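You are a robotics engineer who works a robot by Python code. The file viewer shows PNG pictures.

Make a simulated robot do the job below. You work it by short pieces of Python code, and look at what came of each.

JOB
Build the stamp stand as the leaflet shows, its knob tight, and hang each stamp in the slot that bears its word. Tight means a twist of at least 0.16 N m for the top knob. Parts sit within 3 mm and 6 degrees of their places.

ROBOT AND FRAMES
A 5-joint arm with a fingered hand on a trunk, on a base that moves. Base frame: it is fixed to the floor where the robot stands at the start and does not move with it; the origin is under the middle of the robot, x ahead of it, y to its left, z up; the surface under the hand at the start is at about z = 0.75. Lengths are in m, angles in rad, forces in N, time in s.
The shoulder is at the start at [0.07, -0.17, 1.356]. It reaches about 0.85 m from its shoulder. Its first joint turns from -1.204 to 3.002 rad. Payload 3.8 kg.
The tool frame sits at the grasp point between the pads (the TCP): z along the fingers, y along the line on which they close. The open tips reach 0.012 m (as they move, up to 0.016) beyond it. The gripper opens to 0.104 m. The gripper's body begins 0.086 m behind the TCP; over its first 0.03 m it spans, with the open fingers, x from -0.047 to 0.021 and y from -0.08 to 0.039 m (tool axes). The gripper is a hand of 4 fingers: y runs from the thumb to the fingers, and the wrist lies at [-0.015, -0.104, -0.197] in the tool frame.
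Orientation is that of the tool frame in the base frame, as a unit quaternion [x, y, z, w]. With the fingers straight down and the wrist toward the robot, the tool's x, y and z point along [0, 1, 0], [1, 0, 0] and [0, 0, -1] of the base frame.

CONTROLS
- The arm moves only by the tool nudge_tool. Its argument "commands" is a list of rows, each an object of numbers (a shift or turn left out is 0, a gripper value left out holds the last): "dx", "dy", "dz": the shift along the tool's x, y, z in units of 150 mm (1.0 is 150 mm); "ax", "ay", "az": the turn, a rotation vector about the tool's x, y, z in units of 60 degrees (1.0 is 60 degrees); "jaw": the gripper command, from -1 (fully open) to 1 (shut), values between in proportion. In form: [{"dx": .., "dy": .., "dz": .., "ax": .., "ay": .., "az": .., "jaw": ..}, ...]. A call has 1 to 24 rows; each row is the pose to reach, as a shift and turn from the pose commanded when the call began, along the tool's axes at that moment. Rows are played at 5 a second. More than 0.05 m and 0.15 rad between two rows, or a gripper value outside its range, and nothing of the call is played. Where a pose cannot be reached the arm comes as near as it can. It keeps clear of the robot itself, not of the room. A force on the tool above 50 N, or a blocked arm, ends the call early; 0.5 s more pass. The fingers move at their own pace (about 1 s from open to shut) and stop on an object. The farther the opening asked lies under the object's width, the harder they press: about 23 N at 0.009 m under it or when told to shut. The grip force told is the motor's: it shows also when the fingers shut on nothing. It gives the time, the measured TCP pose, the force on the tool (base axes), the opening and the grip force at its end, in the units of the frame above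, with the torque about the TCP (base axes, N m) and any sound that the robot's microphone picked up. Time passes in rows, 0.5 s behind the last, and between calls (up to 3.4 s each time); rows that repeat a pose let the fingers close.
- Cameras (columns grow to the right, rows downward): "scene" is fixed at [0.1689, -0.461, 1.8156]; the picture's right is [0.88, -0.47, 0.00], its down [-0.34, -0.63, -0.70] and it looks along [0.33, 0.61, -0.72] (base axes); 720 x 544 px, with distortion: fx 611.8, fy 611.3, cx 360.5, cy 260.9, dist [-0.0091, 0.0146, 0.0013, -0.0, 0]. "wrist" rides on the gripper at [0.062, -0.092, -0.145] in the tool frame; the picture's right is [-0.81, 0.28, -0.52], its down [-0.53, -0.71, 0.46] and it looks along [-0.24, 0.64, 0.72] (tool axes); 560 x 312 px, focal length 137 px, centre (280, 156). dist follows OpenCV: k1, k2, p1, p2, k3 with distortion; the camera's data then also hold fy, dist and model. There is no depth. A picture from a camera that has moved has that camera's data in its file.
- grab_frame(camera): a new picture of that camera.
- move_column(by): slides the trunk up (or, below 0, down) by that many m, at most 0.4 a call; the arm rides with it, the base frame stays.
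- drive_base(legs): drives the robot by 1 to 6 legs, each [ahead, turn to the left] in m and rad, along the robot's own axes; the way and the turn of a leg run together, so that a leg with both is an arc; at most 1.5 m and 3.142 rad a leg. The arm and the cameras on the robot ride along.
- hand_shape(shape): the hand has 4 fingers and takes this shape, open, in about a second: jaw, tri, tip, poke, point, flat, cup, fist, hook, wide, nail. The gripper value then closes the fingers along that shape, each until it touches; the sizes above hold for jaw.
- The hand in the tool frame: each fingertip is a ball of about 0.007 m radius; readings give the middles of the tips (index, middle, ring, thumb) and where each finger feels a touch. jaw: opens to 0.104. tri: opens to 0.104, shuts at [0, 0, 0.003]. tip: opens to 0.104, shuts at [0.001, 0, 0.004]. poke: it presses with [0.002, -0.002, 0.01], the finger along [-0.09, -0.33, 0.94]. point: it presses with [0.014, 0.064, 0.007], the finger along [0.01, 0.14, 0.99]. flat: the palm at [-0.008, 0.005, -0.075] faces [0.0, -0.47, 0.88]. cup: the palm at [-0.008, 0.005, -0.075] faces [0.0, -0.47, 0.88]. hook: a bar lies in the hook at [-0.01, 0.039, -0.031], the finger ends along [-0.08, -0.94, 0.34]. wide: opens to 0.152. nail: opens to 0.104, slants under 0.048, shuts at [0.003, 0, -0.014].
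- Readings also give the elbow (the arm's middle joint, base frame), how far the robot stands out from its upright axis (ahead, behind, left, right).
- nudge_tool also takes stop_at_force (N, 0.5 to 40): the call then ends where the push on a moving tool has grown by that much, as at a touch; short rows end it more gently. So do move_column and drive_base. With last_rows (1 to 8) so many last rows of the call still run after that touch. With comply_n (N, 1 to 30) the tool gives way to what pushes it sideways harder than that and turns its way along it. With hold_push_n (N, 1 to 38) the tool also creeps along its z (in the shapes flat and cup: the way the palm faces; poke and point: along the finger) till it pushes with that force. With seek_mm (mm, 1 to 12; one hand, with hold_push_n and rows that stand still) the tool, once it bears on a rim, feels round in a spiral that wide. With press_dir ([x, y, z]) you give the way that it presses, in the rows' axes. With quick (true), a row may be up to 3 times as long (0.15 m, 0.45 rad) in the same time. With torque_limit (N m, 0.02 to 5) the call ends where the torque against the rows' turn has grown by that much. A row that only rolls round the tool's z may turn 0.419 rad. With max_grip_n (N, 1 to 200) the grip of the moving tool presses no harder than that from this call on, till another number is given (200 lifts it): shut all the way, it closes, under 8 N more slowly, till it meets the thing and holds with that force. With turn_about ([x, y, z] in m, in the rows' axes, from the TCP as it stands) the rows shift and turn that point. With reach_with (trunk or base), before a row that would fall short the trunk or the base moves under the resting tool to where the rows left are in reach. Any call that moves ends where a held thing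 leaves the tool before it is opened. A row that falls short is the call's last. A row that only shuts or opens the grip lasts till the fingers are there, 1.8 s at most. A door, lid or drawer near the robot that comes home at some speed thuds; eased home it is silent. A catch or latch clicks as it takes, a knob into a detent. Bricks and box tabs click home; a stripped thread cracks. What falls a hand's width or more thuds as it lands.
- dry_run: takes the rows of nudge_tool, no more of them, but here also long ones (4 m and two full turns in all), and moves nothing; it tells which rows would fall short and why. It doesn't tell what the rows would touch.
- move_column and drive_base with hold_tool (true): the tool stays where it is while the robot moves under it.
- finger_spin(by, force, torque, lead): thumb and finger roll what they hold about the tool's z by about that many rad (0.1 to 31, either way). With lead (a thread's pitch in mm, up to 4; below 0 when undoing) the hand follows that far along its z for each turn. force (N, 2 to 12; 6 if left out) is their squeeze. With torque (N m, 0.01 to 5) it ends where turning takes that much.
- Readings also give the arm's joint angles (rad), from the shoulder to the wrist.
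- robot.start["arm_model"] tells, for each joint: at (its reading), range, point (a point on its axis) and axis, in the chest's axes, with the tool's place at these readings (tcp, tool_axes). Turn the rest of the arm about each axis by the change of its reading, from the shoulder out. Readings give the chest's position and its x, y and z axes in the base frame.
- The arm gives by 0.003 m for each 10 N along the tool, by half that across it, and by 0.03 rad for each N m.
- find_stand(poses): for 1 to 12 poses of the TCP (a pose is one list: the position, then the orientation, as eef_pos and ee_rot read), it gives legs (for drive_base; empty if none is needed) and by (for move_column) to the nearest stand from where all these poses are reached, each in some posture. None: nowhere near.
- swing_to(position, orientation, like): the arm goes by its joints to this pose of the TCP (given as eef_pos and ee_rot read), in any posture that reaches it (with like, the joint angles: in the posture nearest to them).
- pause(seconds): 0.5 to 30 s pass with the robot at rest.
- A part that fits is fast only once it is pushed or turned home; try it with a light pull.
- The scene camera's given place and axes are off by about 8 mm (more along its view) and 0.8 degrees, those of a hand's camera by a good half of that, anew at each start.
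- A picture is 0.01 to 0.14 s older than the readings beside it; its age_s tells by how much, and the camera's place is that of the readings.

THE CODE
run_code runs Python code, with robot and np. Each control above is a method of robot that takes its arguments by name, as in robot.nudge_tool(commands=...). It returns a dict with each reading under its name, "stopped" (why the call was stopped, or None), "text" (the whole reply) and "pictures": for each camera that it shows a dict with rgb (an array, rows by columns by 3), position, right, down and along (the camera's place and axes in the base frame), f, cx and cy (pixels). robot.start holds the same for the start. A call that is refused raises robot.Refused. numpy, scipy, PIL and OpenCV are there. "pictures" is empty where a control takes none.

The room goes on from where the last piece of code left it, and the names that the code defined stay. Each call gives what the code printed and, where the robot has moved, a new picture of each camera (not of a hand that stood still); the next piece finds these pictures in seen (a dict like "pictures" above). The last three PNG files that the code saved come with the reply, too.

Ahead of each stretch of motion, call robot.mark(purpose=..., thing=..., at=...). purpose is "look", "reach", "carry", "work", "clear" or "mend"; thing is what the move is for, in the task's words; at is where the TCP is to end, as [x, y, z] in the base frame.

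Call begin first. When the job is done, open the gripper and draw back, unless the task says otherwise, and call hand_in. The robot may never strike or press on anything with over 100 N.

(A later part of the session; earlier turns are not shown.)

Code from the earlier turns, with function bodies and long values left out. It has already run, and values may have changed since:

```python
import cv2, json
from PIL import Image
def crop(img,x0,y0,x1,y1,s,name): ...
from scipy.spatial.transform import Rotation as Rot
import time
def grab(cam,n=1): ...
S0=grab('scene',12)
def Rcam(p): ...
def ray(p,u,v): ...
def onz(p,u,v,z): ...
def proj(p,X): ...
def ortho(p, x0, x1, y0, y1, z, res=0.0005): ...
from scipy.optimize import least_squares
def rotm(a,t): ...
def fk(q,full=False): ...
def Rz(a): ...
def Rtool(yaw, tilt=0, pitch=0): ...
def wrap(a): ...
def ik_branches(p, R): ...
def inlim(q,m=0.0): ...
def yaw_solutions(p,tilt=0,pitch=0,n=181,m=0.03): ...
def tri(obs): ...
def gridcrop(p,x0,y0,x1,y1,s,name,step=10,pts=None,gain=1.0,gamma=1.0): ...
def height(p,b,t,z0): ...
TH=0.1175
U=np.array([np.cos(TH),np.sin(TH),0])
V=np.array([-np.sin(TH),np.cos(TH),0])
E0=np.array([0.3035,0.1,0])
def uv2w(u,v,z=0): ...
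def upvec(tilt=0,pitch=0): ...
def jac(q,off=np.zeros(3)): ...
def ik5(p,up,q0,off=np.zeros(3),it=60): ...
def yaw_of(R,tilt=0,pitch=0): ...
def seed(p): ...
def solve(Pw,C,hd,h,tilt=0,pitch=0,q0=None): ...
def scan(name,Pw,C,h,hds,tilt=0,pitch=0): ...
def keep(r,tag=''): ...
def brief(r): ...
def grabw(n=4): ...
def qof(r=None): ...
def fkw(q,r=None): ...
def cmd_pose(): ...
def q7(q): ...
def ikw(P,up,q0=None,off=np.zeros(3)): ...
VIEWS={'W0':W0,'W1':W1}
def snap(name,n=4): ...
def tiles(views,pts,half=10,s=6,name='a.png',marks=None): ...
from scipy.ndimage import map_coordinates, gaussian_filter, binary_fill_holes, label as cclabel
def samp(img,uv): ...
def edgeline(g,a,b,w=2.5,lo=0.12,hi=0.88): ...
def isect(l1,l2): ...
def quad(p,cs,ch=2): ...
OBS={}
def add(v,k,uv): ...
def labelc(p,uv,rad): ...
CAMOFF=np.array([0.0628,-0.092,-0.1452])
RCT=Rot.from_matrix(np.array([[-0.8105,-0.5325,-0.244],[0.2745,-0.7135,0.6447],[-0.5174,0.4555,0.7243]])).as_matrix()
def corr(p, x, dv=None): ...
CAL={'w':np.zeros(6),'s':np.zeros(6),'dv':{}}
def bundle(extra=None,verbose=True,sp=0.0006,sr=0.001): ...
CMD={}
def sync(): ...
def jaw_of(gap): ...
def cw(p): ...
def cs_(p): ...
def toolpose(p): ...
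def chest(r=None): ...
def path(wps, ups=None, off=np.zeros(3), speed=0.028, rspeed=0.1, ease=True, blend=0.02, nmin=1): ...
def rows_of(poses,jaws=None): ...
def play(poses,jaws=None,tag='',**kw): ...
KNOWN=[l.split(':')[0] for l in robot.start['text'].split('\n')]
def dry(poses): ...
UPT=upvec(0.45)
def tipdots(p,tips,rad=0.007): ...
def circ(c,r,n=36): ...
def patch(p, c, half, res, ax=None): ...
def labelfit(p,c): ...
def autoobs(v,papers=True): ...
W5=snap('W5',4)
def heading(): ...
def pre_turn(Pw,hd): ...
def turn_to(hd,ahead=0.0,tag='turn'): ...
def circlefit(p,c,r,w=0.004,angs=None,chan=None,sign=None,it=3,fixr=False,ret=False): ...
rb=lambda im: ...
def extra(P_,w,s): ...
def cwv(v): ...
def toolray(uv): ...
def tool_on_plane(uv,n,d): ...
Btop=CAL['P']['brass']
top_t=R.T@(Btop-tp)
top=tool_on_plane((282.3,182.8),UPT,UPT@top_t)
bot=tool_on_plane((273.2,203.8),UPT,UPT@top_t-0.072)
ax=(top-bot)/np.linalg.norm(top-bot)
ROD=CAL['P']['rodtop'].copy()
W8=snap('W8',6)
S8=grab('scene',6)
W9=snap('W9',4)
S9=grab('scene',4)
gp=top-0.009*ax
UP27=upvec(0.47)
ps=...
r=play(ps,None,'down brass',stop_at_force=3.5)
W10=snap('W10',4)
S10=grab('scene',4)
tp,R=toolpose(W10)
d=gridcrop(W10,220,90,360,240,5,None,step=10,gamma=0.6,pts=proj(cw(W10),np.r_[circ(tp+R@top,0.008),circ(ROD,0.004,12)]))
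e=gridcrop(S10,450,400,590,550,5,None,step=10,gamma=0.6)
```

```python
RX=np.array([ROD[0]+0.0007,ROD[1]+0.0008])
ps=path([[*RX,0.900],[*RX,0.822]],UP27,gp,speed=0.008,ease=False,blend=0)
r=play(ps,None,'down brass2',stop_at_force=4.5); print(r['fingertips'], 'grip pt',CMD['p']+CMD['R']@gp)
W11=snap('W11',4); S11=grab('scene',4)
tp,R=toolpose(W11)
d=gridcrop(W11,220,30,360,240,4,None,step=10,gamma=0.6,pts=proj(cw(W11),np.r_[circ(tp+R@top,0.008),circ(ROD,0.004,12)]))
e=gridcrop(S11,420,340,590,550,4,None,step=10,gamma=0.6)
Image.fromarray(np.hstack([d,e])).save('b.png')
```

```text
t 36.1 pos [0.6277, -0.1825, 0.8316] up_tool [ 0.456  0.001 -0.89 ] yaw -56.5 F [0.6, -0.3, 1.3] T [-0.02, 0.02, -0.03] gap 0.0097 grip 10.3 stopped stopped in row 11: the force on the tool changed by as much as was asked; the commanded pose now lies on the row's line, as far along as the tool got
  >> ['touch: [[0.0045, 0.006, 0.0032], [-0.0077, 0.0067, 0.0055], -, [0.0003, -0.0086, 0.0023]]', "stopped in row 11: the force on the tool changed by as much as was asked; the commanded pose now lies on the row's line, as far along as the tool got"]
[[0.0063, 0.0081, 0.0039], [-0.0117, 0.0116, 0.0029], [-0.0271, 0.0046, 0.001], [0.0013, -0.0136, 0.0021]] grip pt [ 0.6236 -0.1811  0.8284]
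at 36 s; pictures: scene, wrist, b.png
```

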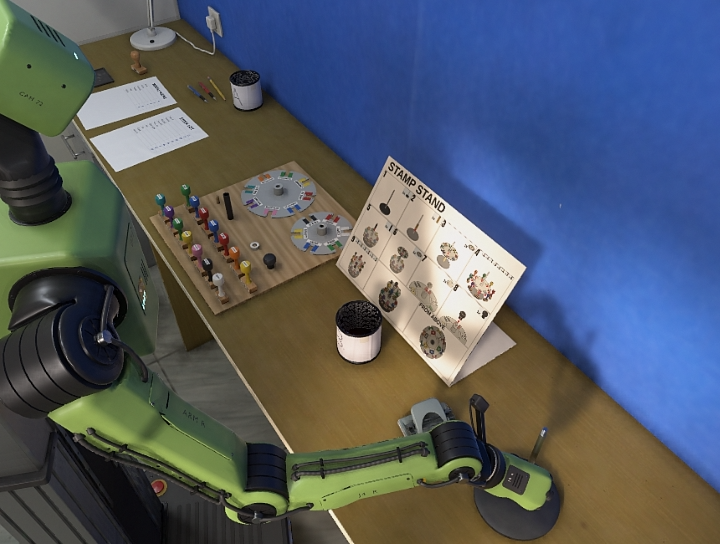

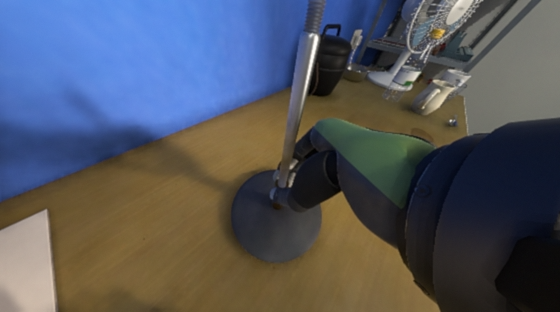

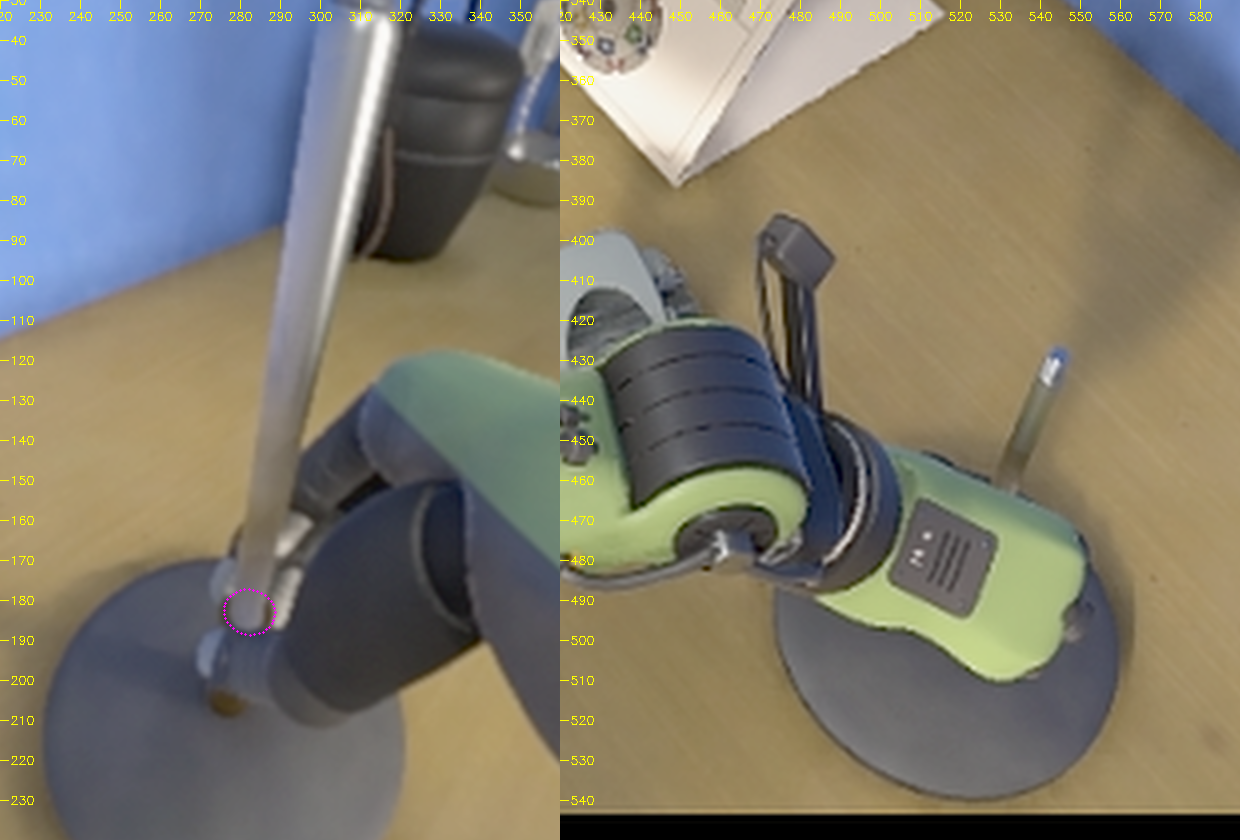

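```python
LL=onz(cs_(S0),335.8,264.3,0.757); LR=onz(cs_(S0),449.3,386.5,0.757)
for B_,uv in ((LL,(389,156)),(LR,(526,267))):
    d=ray(cs_(S0),*uv); o=cs_(S0)['position']; e=(LL-LR)/np.linalg.norm(LL-LR); t=((B_-o)@e)/(d@e); X=o+t*d; print(B_,X,np.linalg.norm(X-B_),'u',(X-E0)@U,(B_-E0)@U)
ROD[:2]=RX
robot.mark(purpose='clear',thing='brass tube',at=[0.58,-0.22,1.07])
left=CMD['R'][:,0].copy(); left[2]=0; left/=np.linalg.norm(left)
p0=CMD['p'].copy(); here=(CMD['p'].copy(),CMD['R'].copy())
T=p0-0.04*left; T[2]=1.07
ps=path([p0-0.012*left+[0,0,0.02],p0-0.035*left+[0,0,0.07],T],[UP27,UP27,upvec(0.436,0.0)],speed=0.03)
r=play([here,here]+ps,jaw_of(0.05),'release brass')
r=keep(robot.hand_shape(shape='tri'),'shape'); print(r['text'])
W12=snap('W12',4); S12=grab('scene',4)
```

```text
[0.5951 0.4795 0.757 ] [0.7441 0.4973 1.0141] 0.2976947028973519 u 0.48411299414822256 0.33406525226544637
[0.6448 0.0621 0.757 ] [0.7912 0.0795 1.0184] 0.3001005484493961 u 0.4819621545119341 0.3345018595950169
t 40.2 pos [0.5914, -0.2054, 1.0698] up_tool [ 0.424  0.001 -0.906] yaw -62.0 F [-1.7, 0.8, 0.0] T [0.0, 0.0, -0.01] gap 0.049 grip 0.1 stopped None
clock: 41.1
eef_pos: [0.5915, -0.2056, 1.07]
ee_rot: [0.947, 0.236, 0.21, -0.053]
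ft_force: [-0.2, -0.4, 0.1]
wrist_torque: [-0.02, 0.01, 0.02]
finger_gap: 0.0957
finger_force: 0.0
shape: tri
fingertips: [[0.0079, 0.0559, 0.0028], [-0.0091, 0.0579, 0.004], [-0.0246, -0.0071, -0.0529], [-0.0009, -0.0583, 0.0017]]
joint angles: [0.696, 0.183, 0.0, 1.77, 0.0, -1.724, 0.864]
elbow: [0.2656, -0.1, 1.0392]
trunk travel left (down, up): [-0.728, 0.212]
robot x, y, heading: [0.0412, 0.2128, -0.306]
stands out: [0.708, 0.272, 0.309, 0.31]
chest position: [0.0411, 0.211, 1.2752]
chest axes: [[0.9536, -0.3011, 0.0], [0.3011, 0.9536, 0.0002], [0.0, -0.0002, 1.0]]
at 43 s; pictures: scene, wrist
```

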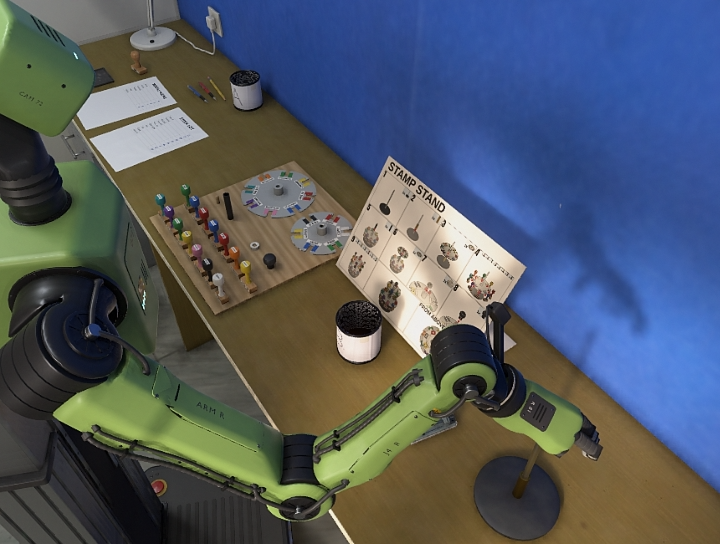

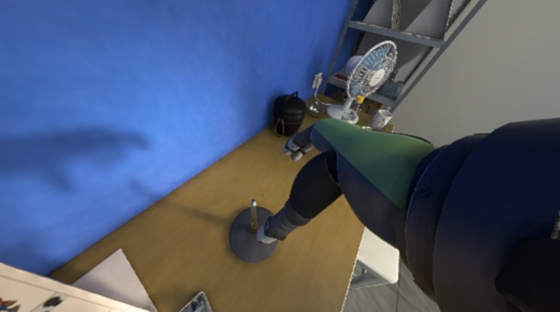

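```python
GAIN=[1.02]
def turn_to(hd,ahead=0.0,tag='turn'):
    h0=heading(); want=wrap(hd-h0)
    r=keep(robot.drive_base(legs=[[float(ahead),float(want/GAIN[0])]]),tag); sync(); brief(r)
    print('base',r['robot x, y, heading'],r['chest position'],'hd %.2f'%np.degrees(heading()),'gain %.3f'%(wrap(heading()-h0)/(want/GAIN[0])))
    extra=[l for l in r['text'].split('\n') if not any(l.startswith(k) for k in KNOWN)]
    if extra: print('  >>',extra)
    return r
H=CAL['P']['bighub']; print(H)
robot.mark(purpose='reach',thing='big wheel',at=[H[0],H[1],0.783])
r=turn_to(np.radians(80))
W13=snap('W13',4)
gridcrop(W13,200,130,420,312,6,'a.png')
```

```text
[0.5744 0.7887 0.7897]
t 47.0 pos [0.3976, 0.8035, 1.0683] up_tool [ 0.423 -0.004 -0.906] yaw 34.0 F [0.5, -0.7, -0.1] T [-0.03, -0.01, -0.01] gap 0.0948 grip 0.0 stopped None
base [0.0407, 0.2103, 1.367] [0.041, 0.2115, 1.2752] hd 78.51 gain 1.004
at 49 s; pictures: scene, wrist, a.png
```

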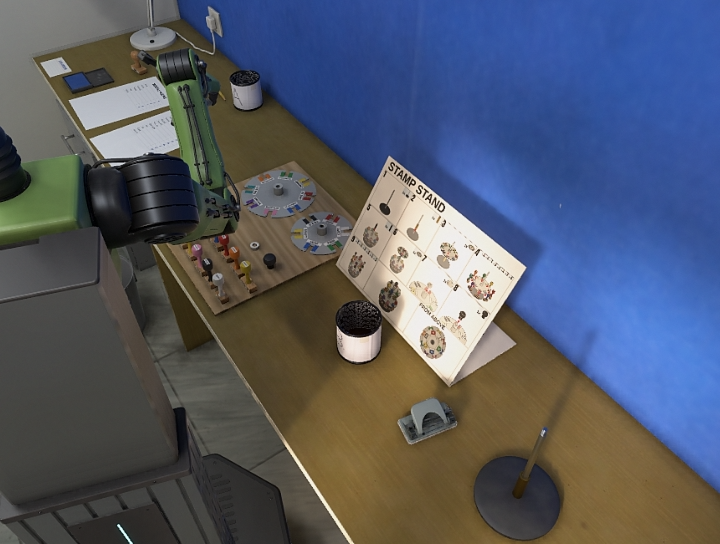

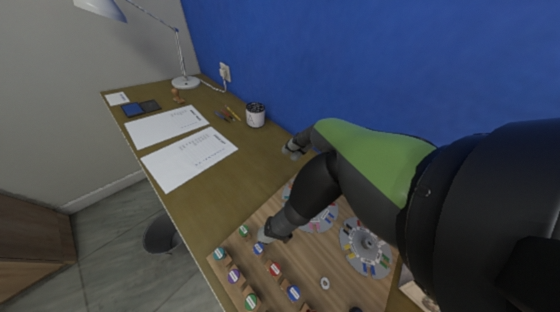

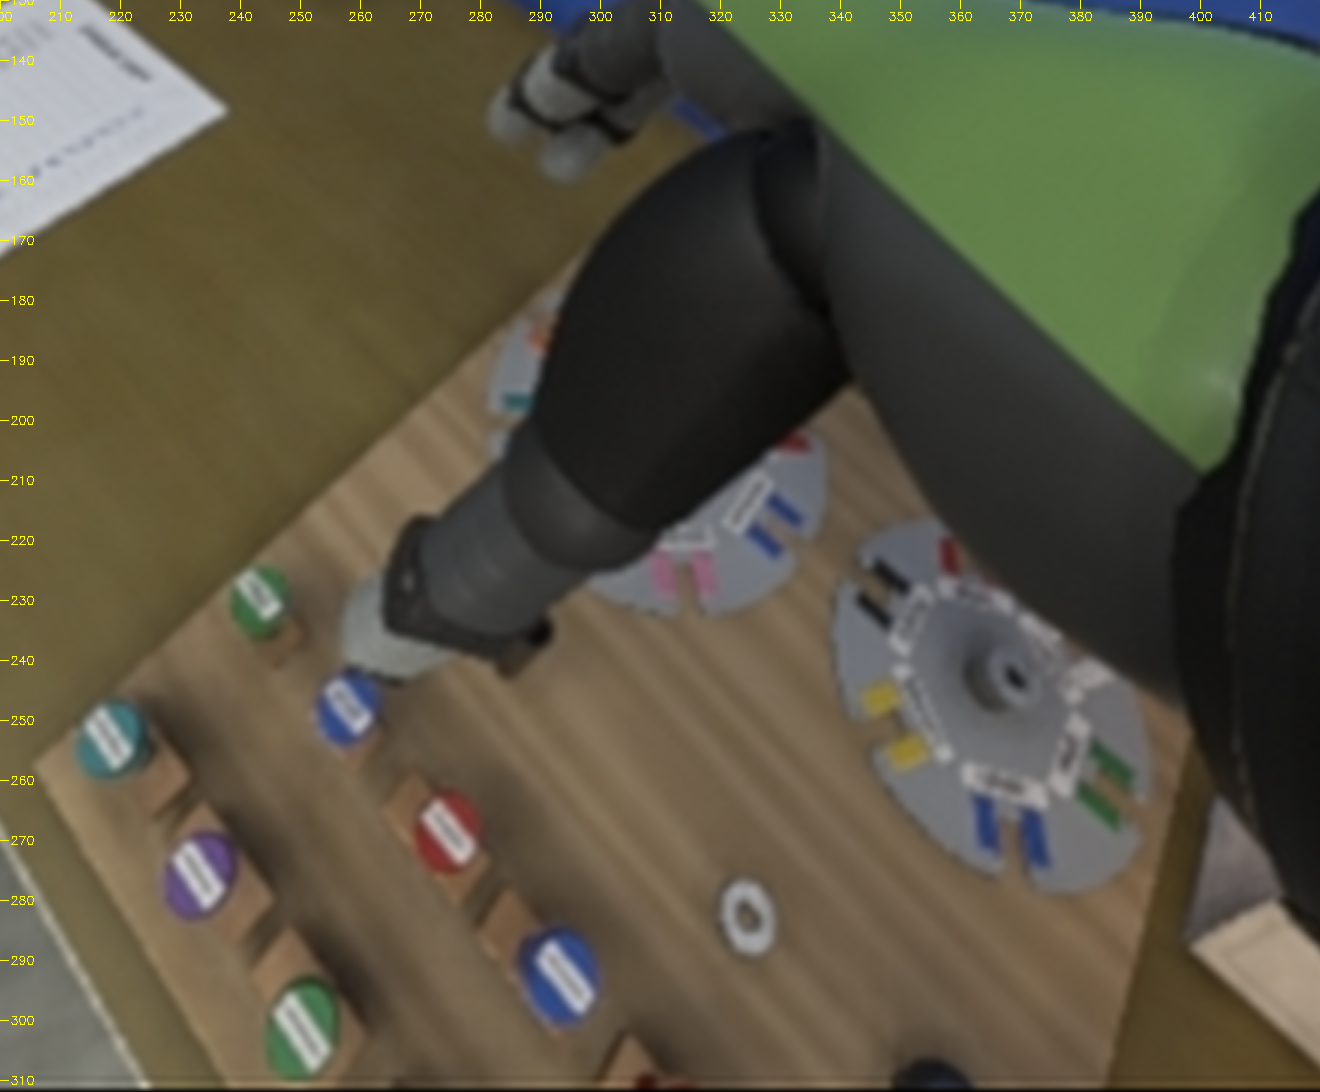

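```python
GAIN[0]=1.01
UP25=upvec(0.436); GOFF=np.array([-0.001,0,0.003])
ps=path([[H[0]-0.01,H[1],0.88],[H[0],H[1],0.822]],UP25,GOFF,speed=0.032,blend=0.04); dry(ps); print(len(ps),path.Q[-1])
r=play(ps,jaw_of(0.055),'pre big'); print(r['fingertips'],r['chest position'])
W14=snap('W14',6); autoobs('W13'); autoobs('W14')
p=cw(W14)
gridcrop(W14,200,130,370,280,8,'a.png',pts=np.r_[tipdots(W14,r['fingertips']),proj(p,np.r_[circ(H,0.012),circ([H[0],H[1],0.766],0.1,90)])])
im,_,_=patch(p,[H[0],H[1],0.766],0.11,0.0002); Image.fromarray(np.clip(im*1.3,0,255).astype(np.uint8)).save('b.png')
```

```text
dry: every row is in reach
11 [ 0.5526  0.3807  0.9958 -0.8797  1.1351]
t 53.4 pos [0.5749, 0.7895, 0.8277] up_tool [ 0.424 -0.002 -0.905] yaw 16.7 F [0.2, -0.1, 0.2] T [-0.02, 0.04, -0.02] gap 0.0555 grip 0.1 stopped None
[[0.0095, 0.0345, 0.004], [-0.008, 0.035, 0.0035], [-0.0243, -0.0068, -0.0555], [-0.0001, -0.0357, 0.0036]] [0.0414, 0.2111, 1.2752]
W13 [('teal', [-0.3, 0.5]), ('purple', [-0.4, 0.5]), ('greenB', [-0.4, 0.3]), ('blueB1', [-0.2, 0.1]), ('redB1', [-0.3, 0.5]), ('blueB2', [-0.3, 1.0])] 14
W14 [] 0
at 53 s; pictures: scene, wrist, a.png, b.png
```

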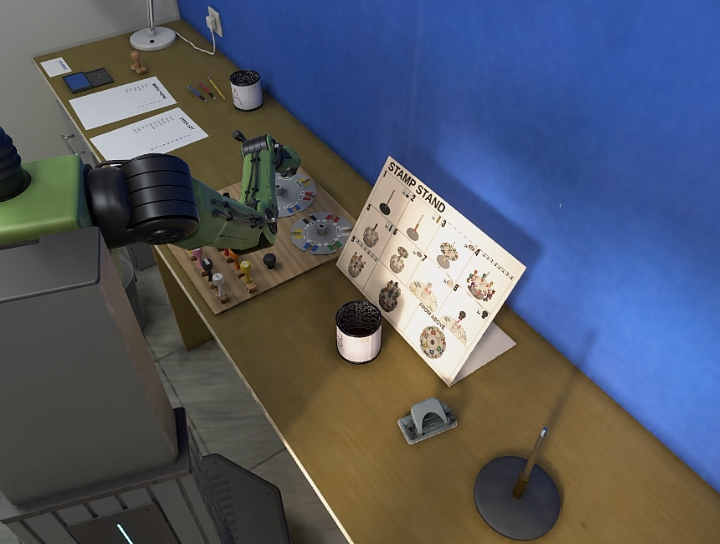

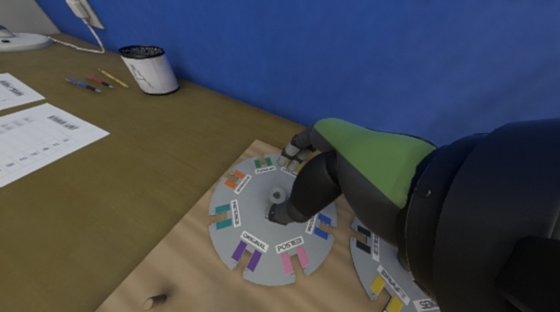

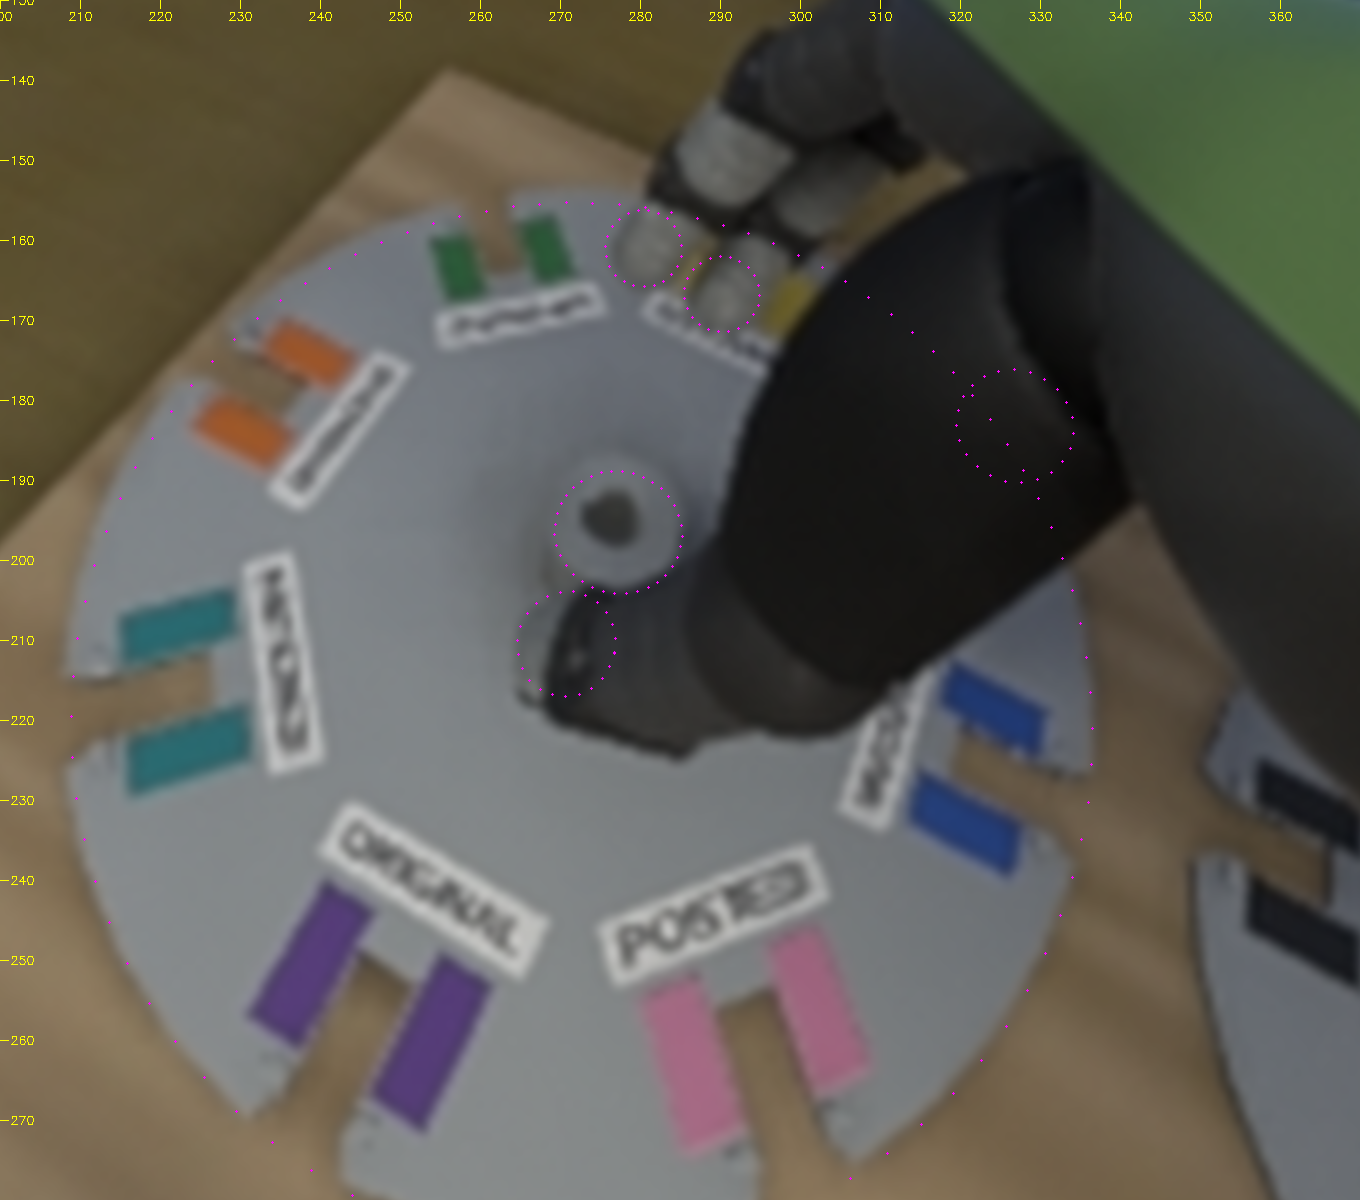

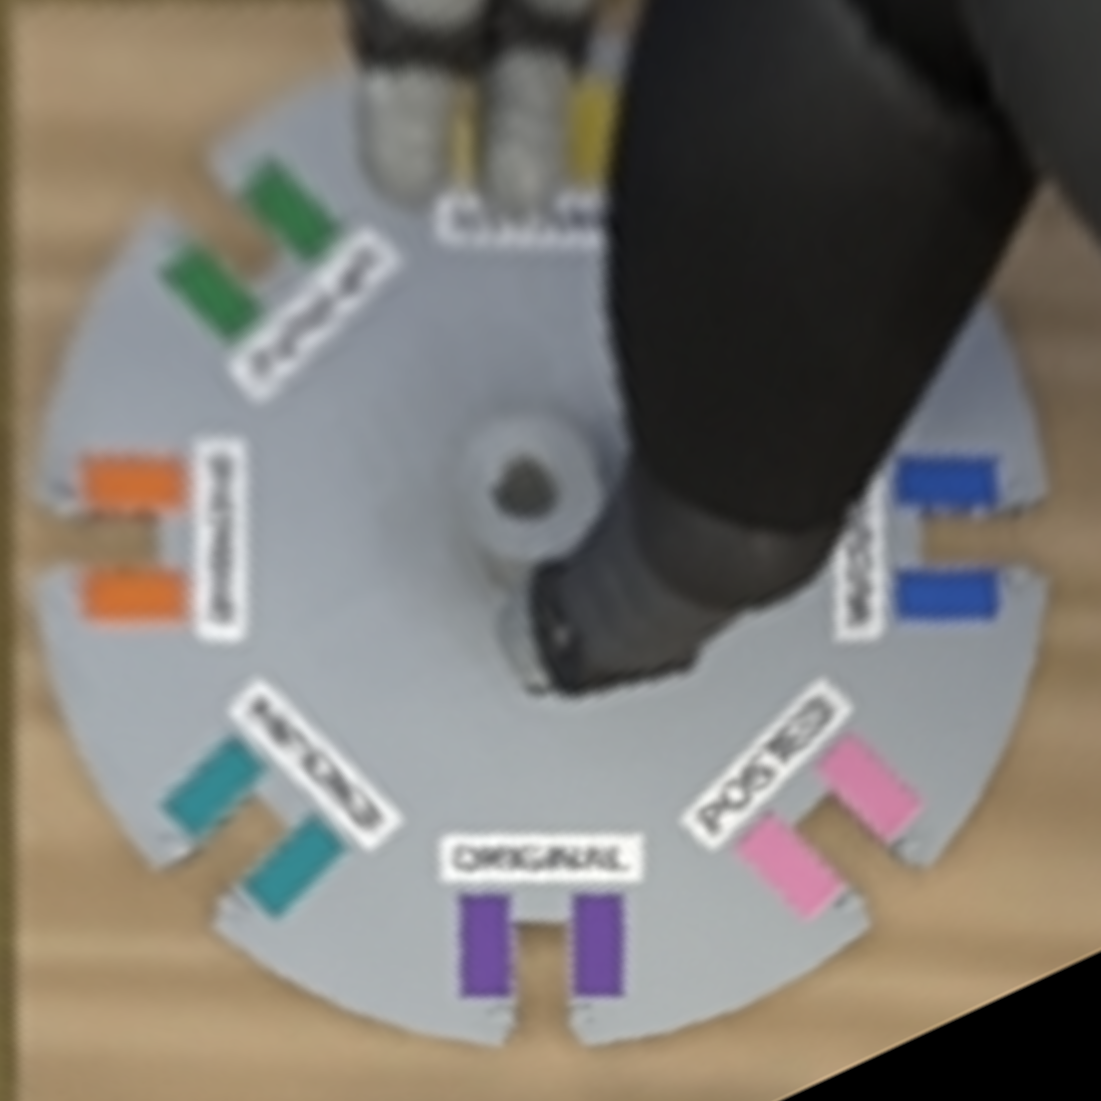

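```python
BIG=['yellow','green','orange','teal','purple','pink','blue','red']   # counter-clockwise from above, 45 deg each; yellow at angle 0 = U in the tray
SMALL=['black','yellow','blue','green','white','red']                  # counter-clockwise, black at 90 deg in the tray
HUE=dict(yellow=52,green=135,orange=22,teal=183,purple=270,pink=328,blue=222,red=358)
def colmask(im,col):
    hsv=cv2.cvtColor(np.clip(im,0,255).astype(np.float32)/255,cv2.COLOR_RGB2HSV); h,s,v=hsv[...,0],hsv[...,1],hsv[...,2]
    if col=='black': return None
    dh=np.abs((h-HUE[col]+180)%360-180); return (dh<(12 if col in('orange','yellow') else 28))*s*v
def markfit(p,c,ax,col,res=0.0002):
    # centroid of the colour mark (20 x 10 mm, long side along ax) near world point c
    im,X,ins=patch(p,c,0.014,res,ax)
    if not ins: return None
    n=im.shape[0]; t=(np.arange(n)-(n-1)/2)*res; win=(np.abs(t)[None,:]<0.0085)&(np.abs(t)[:,None]<0.014)
    core=(np.abs(t)[None,:]<0.002)&(np.abs(t)[:,None]<0.005); cc=np.median(im[core],0)
    if col not in('black','white'):
        m=colmask(cc.reshape(1,1,3),col)[0,0]
        if m<0.09: return None
    elif col=='black' and cc.max()>70: return None
    d=np.linalg.norm(im-cc,axis=2); ring=win&~((np.abs(t)[None,:]<0.0065)&(np.abs(t)[:,None]<0.012)); th=0.5*np.percentile(d[ring],45)
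    m=(d<th)&win; lab,nl=cclabel(m); l=np.bincount(lab[core]).argmax()
    if l==0: return None
    m=lab==l; ar=m.sum()*res*res*1e6
    if not 150<ar<250: return None
    return X[m].mean(0),ar
def wheelmarks(p,c,ang,cols,rm,tm=0.0114):
    out={}
    for i,col in enumerate(cols):
        if col=='white': continue
        a=ang+i*2*np.pi/len(cols); e=np.array([np.cos(a),np.sin(a),0]); t=np.cross([0,0,1.],e)
        for s in(1,-1):
            f=markfit(p,np.array(c)+rm*e+s*tm*t,e,col)
            if f: out[(i,s)]=f[0]
    return out
def wheelfit(p,c,ang,cols,rm,it=2,scale=False):
    c=np.array(c,float); sc=1
    for _ in range(it):
        mk=wheelmarks(p,c,ang,cols,rm*sc)
        if len(mk)<3: return None
        def f(x):
            o=[]
            for (i,s),X in mk.items():
                a=x[2]+i*2*np.pi/len(cols); e=np.array([np.cos(a),np.sin(a)]); t=np.array([-e[1],e[0]])
                o+=list(x[:2]+(x[3] if scale else 1)*(rm*e+s*0.0114*t)-X[:2])
            return np.array(o)
        o=least_squares(f,[c[0],c[1],ang,sc],loss='soft_l1',f_scale=0.0005); c[:2]=o.x[:2]; ang=o.x[2]; sc=o.x[3] if scale else 1
    return c,ang,sc,len(mk),np.sqrt((o.fun**2).mean()),mk
c0=np.array([H[0],H[1],0.766])+0.002*U+0.002*V
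for v in ('W14','W13','W6','W2','W1','S0'):
    p=cw(VIEWS[v]) if v[0]=='W' else cs_(VIEWS[v])
    f=wheelfit(p,c0,TH,BIG,0.0812,scale=(v in('W14','S0')))
    if f:
        print(v,f[:5])
        for k,X in f[5].items(): add(v,'bm%d%+d'%k,proj(p,X))
add('W14','bighub',(276.6,194.9)); add('W14','t2',(255.9,138)); add('S0','t2',(293.4,160.3)); add('W13','smallhub',(369,243)); add('W13','washer',(324.7,282.8)); add('W13','t1',(205.3,257.5))
add('W14','blacktube',(149,305.5)); del OBS['W14']['blacktube']
def extra(P_,w,s):
    zs=np.array([P_[k][2] for k in P_ if k.startswith('bm')]); cm=np.mean([P_[k] for k in P_ if k.startswith('bm')],0)
    return np.r_[(P_['rodtop']-P_['rodfoot'])[:2]/0.0003,(P_['disc']-P_['rodfoot'])[:2]/0.0003,(P_['disc'][2]-P_['p2d'][2]-0.006)/0.002,(P_['leafB'][2]-P_['p2d'][2]-0.001)/0.002,(zs-zs.mean())/0.0002,(P_['t1'][2]-P_['t2'][2])/0.0003,(P_['t1'][2]-P_['t3'][2])/0.0003]
t=time.time(); bundle(extra); print(time.time()-t)
for k in ('rodtop','rodfoot','bighub','smallhub','bm4+1','brass','teal','p2d','t1','washer'): print(k,CAL['P'][k],CAL['sd'][k])
```

```text
W14 (array([0.5765, 0.791 , 0.766 ]), np.float64(0.12120784753788674), np.float64(1.0026780268902118), 13, np.float64(0.0005405846211057418))
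W13 (array([0.5749, 0.7922, 0.766 ]), np.float64(0.11958655946563435), 1, 7, np.float64(0.0014586181636513163))
W6 (array([0.5751, 0.7914, 0.766 ]), np.float64(0.11866719084722425), 1, 8, np.float64(0.0010588269474545913))
W2 (array([0.5737, 0.7915, 0.766 ]), np.float64(0.11900575590339199), 1, 7, np.float64(0.0012524046833662444))
S0 (array([0.5747, 0.7902, 0.766 ]), np.float64(0.11834511491633386), np.float64(1.001803525849974), 12, np.float64(0.0008410073060456016))
S0 rms 0.17 []
W1 rms 0.18 [('smallhub', [-0.6, -0.4])]
W2 rms 0.13 []
W3 rms 0.06 []
W0 rms 0.33 [('leafB', [-0.7, -0.3]), ('rodfoot', [0.6, 0.2])]
W4 rms 0.06 []
W7 rms 0.38 [('leafB', [-0.1, -1.0])]
W5 rms 0.07 []
W6 rms 0.09 []
W13 rms 0.15 []
W14 rms 0.14 []
w [ 0.0007 -0.0013  0.0025  0.0001 -0.0018  0.004 ] sd [0.0011 0.0011 0.0023 0.0011 0.0011 0.0011]
s [-0.0055 -0.0003 -0.0051  0.0066 -0.0003 -0.0014] sd [0.0018 0.0023 0.0018 0.0013 0.0013 0.0012]
[[-0.0004  0.0005 -0.0003 -0.0006 -0.      0.0008]
 [ 0.0008 -0.0003  0.0001  0.0003 -0.0005 -0.0003]
 [-0.      0.0006 -0.      0.0002 -0.0001  0.0004]
 [-0.0002 -0.0005  0.0003  0.0001 -0.0001  0.0002]
 [ 0.0001 -0.0005  0.0001 -0.0002 -0.0003  0.    ]
 [ 0.0004  0.0002  0.0001 -0.0001 -0.0007 -0.0008]
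 [-0.0004 -0.0001  0.0003  0.0004  0.0008  0.0003]
 [ 0.0003  0.0001 -0.0008 -0.0007 -0.0002 -0.0002]
 [ 0.0003 -0.0003 -0.     -0.0005 -0.0001 -0.0008]
 [-0.001   0.0003  0.0001  0.0002  0.0007  0.0001]]
9.134629011154175
rodtop [ 0.6231 -0.1825  0.992 ] [0.0014 0.0009 0.0028]
rodfoot [ 0.6231 -0.1823  0.7688] [0.0014 0.0009 0.0034]
bighub [0.5759 0.7914 0.7874] [0.0012 0.0014 0.003 ]
smallhub [0.6113 0.5917 0.7879] [0.0012 0.0012 0.003 ]
bm4+1 [0.4964 0.7706 0.7647] [0.001  0.0013 0.0029]
brass [0.4177 0.8312 0.8318] [0.001  0.0014 0.003 ]
teal [0.2765 0.8318 0.8377] [0.0008 0.0013 0.0027]
p2d [0.205  1.1074 0.7545] [0.0011 0.0019 0.0029]
t1 [0.2384 0.8585 0.7622] [0.0009 0.0014 0.0029]
washer [0.442  0.6221 0.7714] [0.0009 0.001  0.0029]
at 53 s; pictures: none, as the robot has not moved
```

```python
H=CAL['P']['bighub'].copy(); GOFF=np.array([0.001,0,0.003])
ps=path([[H[0],H[1],0.80],[H[0],H[1],0.771]],UP25,GOFF,speed=0.005,ease=False,blend=0.004)
r=play(ps,jaw_of(0.045),'down big',stop_at_force=1.5); tips=np.array(r['fingertips']); print(tips); print('tips world',CMD['p']+tips@CMD['R'].T, CMD['p'])
W15=snap('W15',4)
gridcrop(W15,230,140,330,230,10,'a.png',pts=np.r_[tipdots(W15,r['fingertips']),proj(cw(W15),circ(H,0.0125))])
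```

```text
t 56.2 pos [0.5763, 0.7891, 0.7782] up_tool [ 0.422 -0.001 -0.907] yaw 19.0 F [0.1, 0.3, 0.3] T [-0.01, 0.01, 0.01] gap 0.0448 grip 0.1 stopped stopped in row 11: the force on the tool changed by as much as was asked; the commanded pose now lies on the row's line, as far along as the tool got
  >> ["stopped in row 11: the force on the tool changed by as much as was asked; the commanded pose now lies on the row's line, as far along as the tool got"]
[[ 0.0095  0.0303  0.0046]
 [-0.009   0.0302  0.0035]
 [-0.0243 -0.0068 -0.0555]
 [ 0.0002 -0.0307  0.003 ]]
tips world [[0.6021 0.8088 0.7787]
 [0.6076 0.7924 0.7719]
 [0.5852 0.7437 0.8189]
 [0.5474 0.7804 0.7763]] [0.5769 0.7889 0.7789]
at 56 s; pictures: scene, wrist, a.png
```

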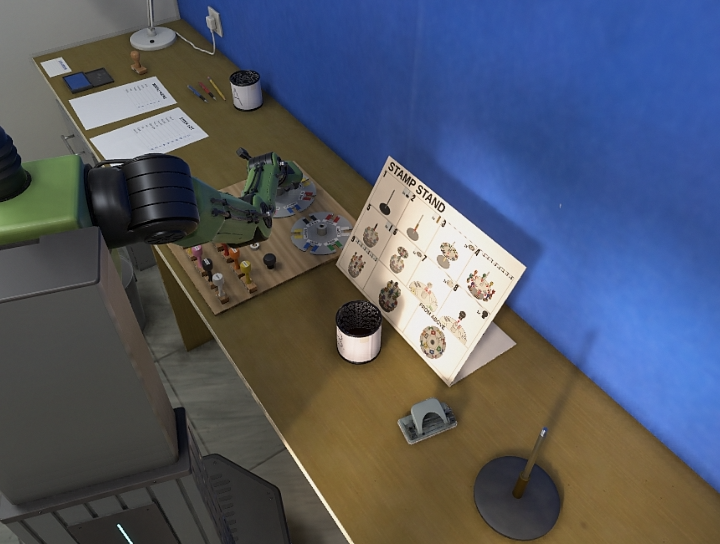

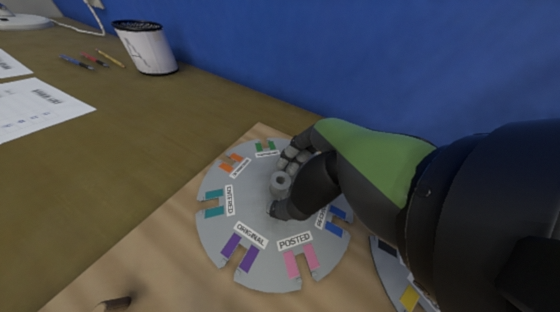

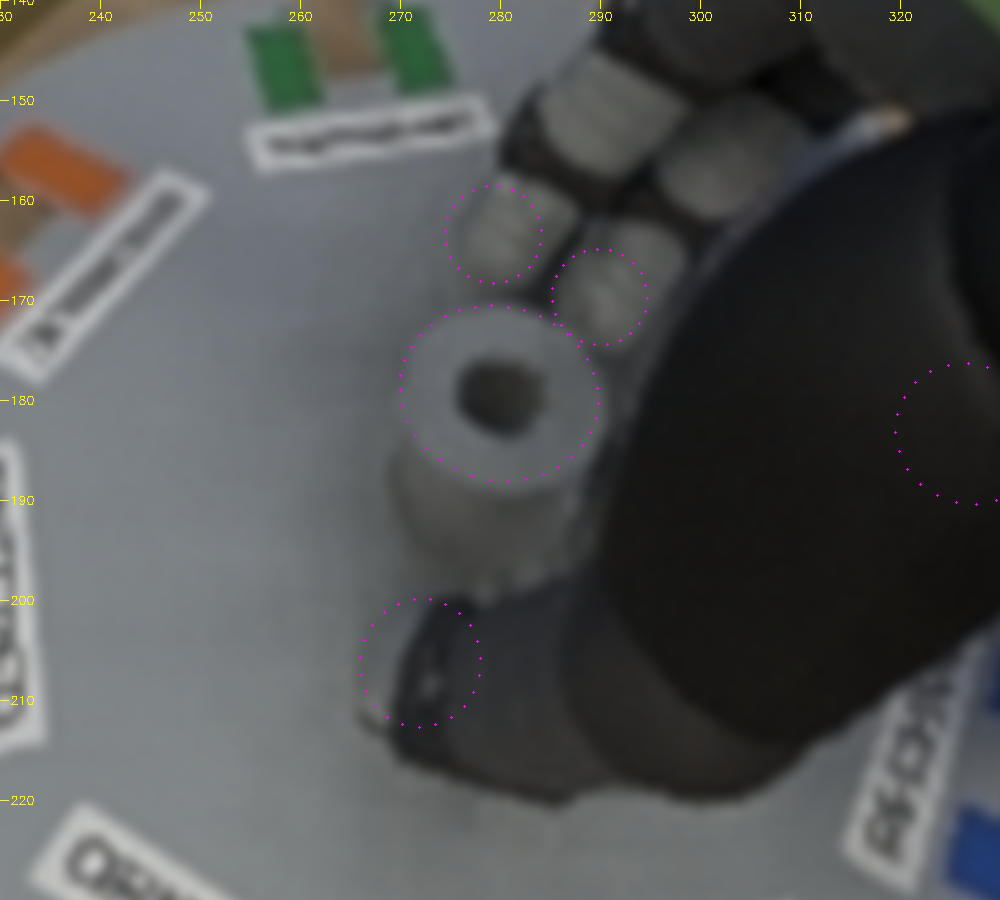

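```python
g0=CMD['p']+CMD['R']@GOFF
ps=path([g0+[0,0,0.002]],UP25,GOFF)
r=play(ps+[ps[-1]]*3,[None,None,1.0,1.0],'grasp big',max_grip_n=18); print(r['fingertips'])
W16=snap('W16',4)
robot.mark(purpose='carry',thing='big wheel',at=[ROD[0],ROD[1],0.855])
ps=path([g0+[0,0,0.05]],UP25,GOFF,speed=0.012)
r=play(ps,None,'lift big'); print(r['fingertips'])
W17=snap('W17',4)
Image.fromarray(np.hstack([gridcrop(W16,190,120,370,300,4,None),gridcrop(W17,190,120,370,300,4,None)])).save('a.png')
```

```text
t 58.6 pos [0.5774, 0.7902, 0.7797] up_tool [ 0.422  0.003 -0.906] yaw 18.8 F [0.3, 0.4, -0.9] T [0.01, -0.05, -0.02] gap 0.0164 grip 18.3 stopped None
  >> ['mean force: [0.33, 0.29, 0.04]', 'touch: [[0.0075, 0.0119, 0.0038], [-0.0061, 0.0128, 0.0079], -, [0.0011, -0.0111, 0.0029]]']
[[0.0091, 0.0157, 0.0043], [-0.0091, 0.0163, 0.0036], [-0.0253, -0.0067, -0.0624], [0.0001, -0.0161, 0.0031]]
t 60.4 pos [0.5764, 0.79, 0.8278] up_tool [ 0.418 -0.    -0.909] yaw 17.0 F [-1.0, 0.2, -2.0] T [0.0, -0.01, 0.01] gap 0.016 grip 18.3 stopped None
  >> ['touch: [[0.008, 0.0118, 0.004], [-0.0065, 0.0131, 0.008], -, [0.0003, -0.0109, 0.0027]]']
[[0.0091, 0.0157, 0.0043], [-0.0091, 0.0163, 0.0036], [-0.025, -0.0042, -0.0661], [-0.0002, -0.0159, 0.0034]]
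at 60 s; pictures: scene, wrist, a.png
```

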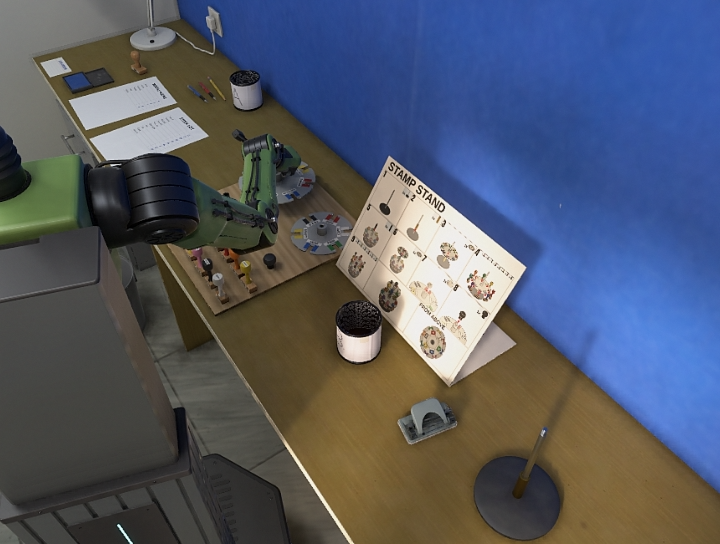

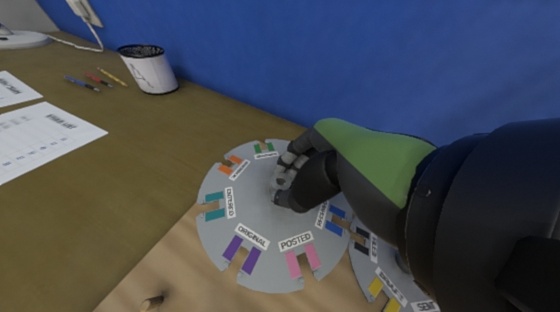

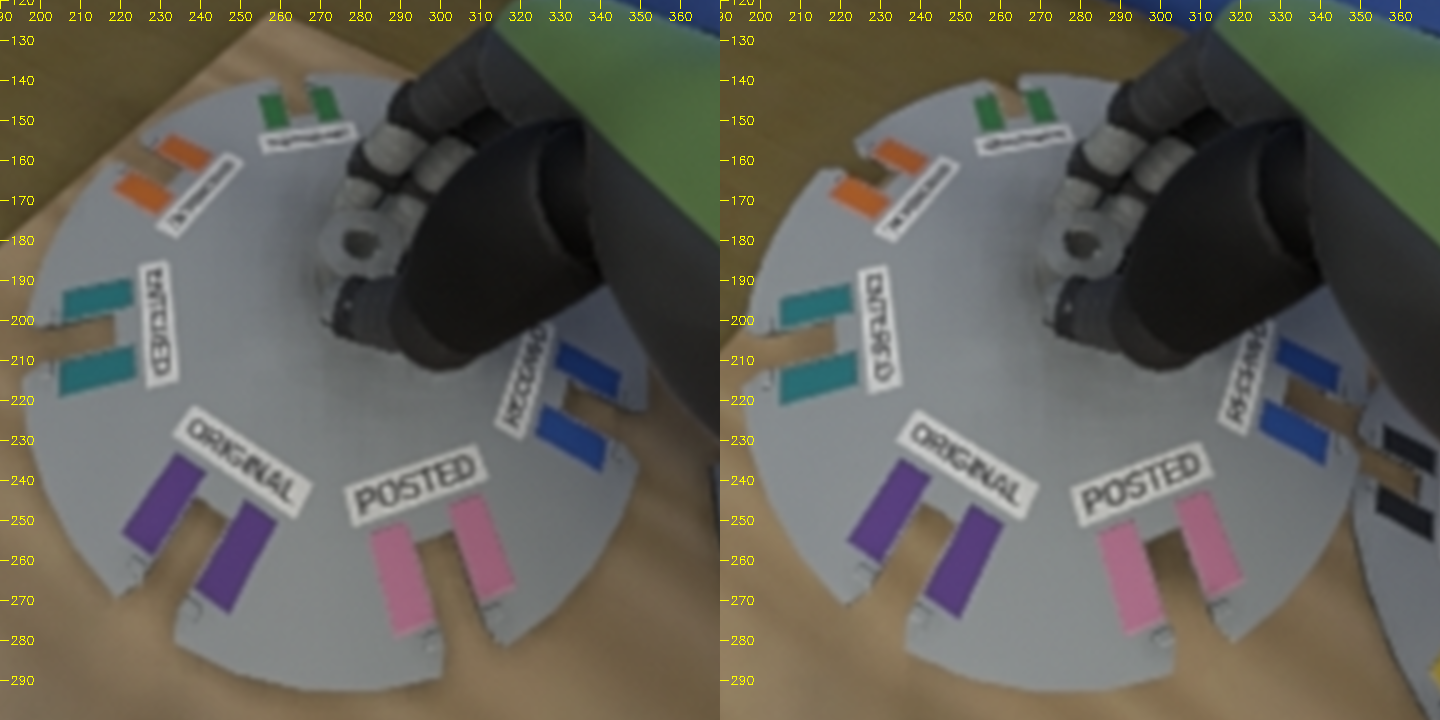

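```python
for uv in ((600,388),(719,483),(300,128)): X=onz(cs_(S0),*uv,0.7545); print('wall u',(X-E0)@U)
c,Rc=chest(); T=pre_turn([ROD[0],ROD[1],1.065],np.radians(-16)); d=T-c; d[2]=0; T=T-d/np.linalg.norm(d)*0.05; print(T)
ps=path([[H[0]-0.02,H[1],0.93],T],UP25,GOFF,speed=0.028,blend=0.06); dry(ps)
r=play(ps,None,'raise big')
r=turn_to(np.radians(-16)); print(r['fingertips'])
W18=snap('W18',6); S18=grab('scene',4)
```

```text
wall u 0.5855315956748212
wall u 0.603357166828077
wall u 0.568071071229562
[0.3651 0.7795 1.065 ]
dry: every row is in reach
t 63.8 pos [0.3674, 0.7794, 1.068] up_tool [ 0.421 -0.004 -0.907] yaw 37.1 F [-0.3, -0.1, -2.2] T [-0.01, 0.0, 0.01] gap 0.0163 grip 17.8 stopped None
  >> ['touch: [[0.0074, 0.0125, 0.0039], [-0.0065, 0.0132, 0.0072], -, [0.001, -0.0116, 0.0034]]']
t 68.1 pos [0.5853, -0.1506, 1.067] up_tool [ 0.422 -0.009 -0.906] yaw -56.8 F [-0.7, -0.7, -2.7] T [-0.05, 0.02, 0.01] gap 0.0161 grip 18.0 stopped None
base [0.0375, 0.2136, -0.271] [0.0427, 0.2122, 1.2757] hd -15.61 gain 1.006
  >> ['touch: [[0.0085, 0.0124, 0.0033], [-0.0039, 0.0131, 0.0089], -, [-0.0004, -0.011, 0.0032]]']
[[0.0091, 0.0159, 0.0035], [-0.0078, 0.0162, 0.0039], [-0.025, -0.0042, -0.0661], [-0.0011, -0.0163, 0.0027]]
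at 68 s; pictures: scene, wrist
```

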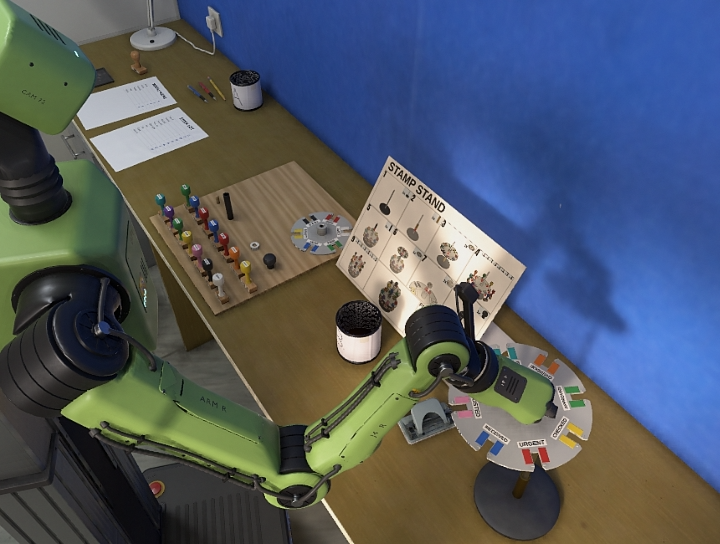

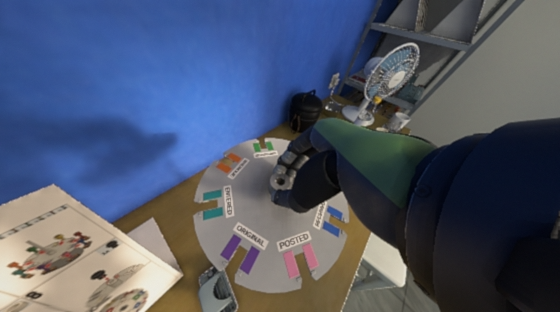

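```python
def markpix(p,c,ang,cols,rm):
    return {k:proj(p,X) for k,X in wheelmarks(p,c,ang,cols,rm).items()}
def markmodel(k,n,rm):
    a=k[0]*2*np.pi/n; e=np.array([np.cos(a),np.sin(a),0]); t=np.array([-e[1],e[0],0]); return rm*e+k[1]*0.0114*t
def wheel6(obs,c,ang,n,rm):
    def f(x):
        Rw=Rot.from_rotvec([x[3],x[4],0]).as_matrix()@Rz(x[5])
        return np.concatenate([proj(p,x[:3]+Rw@markmodel(k,n,rm))-uv for p,d in obs for k,uv in d.items()])
    o=least_squares(f,np.r_[c,0,0,ang],loss='soft_l1',f_scale=0.3,x_scale=0.01)
    x=o.x; Rw=Rot.from_rotvec([x[3],x[4],0]).as_matrix()@Rz(x[5]); return x[:3],Rw,np.sqrt((o.fun**2).mean()),len(o.fun)//2
# in-hand pose from the picture at the grasp, as a seed
tp,R=toolpose(W16); f=wheelfit(cw(W16),[H[0],H[1],0.7646],TH,BIG,0.0812,scale=True); print(f[:5])
c_t=R.T@(f[0]-tp); e_t=R.T@np.array([np.cos(f[1]),np.sin(f[1]),0]); print('at grasp',c_t,R.T@[0,0,1])
def inhand(W,S=None):
    tp,R=toolpose(W); c=tp+R@c_t; e=R@e_t; ang=np.arctan2(e[1],e[0])
    f=wheelfit(cw(W),c,ang,BIG,0.0812,it=3); ow=(cw(W),{k:proj(cw(W),X) for k,X in f[5].items()})
    cc,Rw,e,n=wheel6([ow],c,f[1],8,0.0812); print('wrist only',R.T@(cc-tp),R.T@Rw[:,2],round(e,2),n,'world',cc,Rw[:,2])
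    out=(R.T@(cc-tp),R.T@Rw)
    if S is not None:
        g=wheelfit(cs_(S),cc,f[1],BIG,0.0812,it=3); os_=(cs_(S),{k:proj(cs_(S),X) for k,X in g[5].items()})
        c2,R2,e,n=wheel6([os_],cc,f[1],8,0.0812); print('scene only',c2,R2[:,2],round(e,2),n)
        c2,R2,e,n=wheel6([os_,ow],cc,f[1],8,0.0812); print('both',c2,R2[:,2],round(e,2),n,'tool',R.T@(c2-tp),R.T@R2[:,2], 'cmd',CMD['R'].T@(c2-CMD['p']))
    return out
inhand(W16); inhand(W17); ct,Rt=inhand(W18,S18)
gridcrop(S18,440,335,600,480,8,'a.png')
gridcrop(W18,0,170,200,312,7,'b.png')
```

```text
(array([0.5767, 0.7912, 0.7646]), np.float64(0.11913982559086327), np.float64(1.0051901231013125), 12, np.float64(0.0003898420415003977))
at grasp [-0.0055 -0.0004  0.0152] [ 0.4215  0.0021 -0.9068]
wrist only [-0.0053 -0.0009  0.0145] [ 0.4217 -0.0029 -0.9068] 0.27 12 world [0.5763 0.7909 0.7654] [-0.0048 -0.0015  1.    ]
wrist only [-0.0055 -0.0009  0.0147] [ 0.4178  0.0052 -0.9085] 0.25 12 world [0.575  0.7888 0.8128] [0.006  0.0009 1.    ]
wrist only [-0.0042 -0.0011  0.0149] [ 0.3638  0.0142 -0.9314] 0.39 12 world [ 0.5869 -0.1488  1.0533] [-0.0441 -0.0528  0.9976]
scene only [ 0.5851 -0.1517  1.0532] [-0.0304 -0.0378  0.9988] 0.15 12
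both [ 0.5868 -0.1501  1.0508] [-0.0498 -0.0498  0.9975] 0.72 24 tool [-0.006  -0.0002  0.0169] [ 0.3609  0.0086 -0.9326] cmd [-0.005  -0.0005  0.0164]
at 68 s; pictures: a.png, b.png
```

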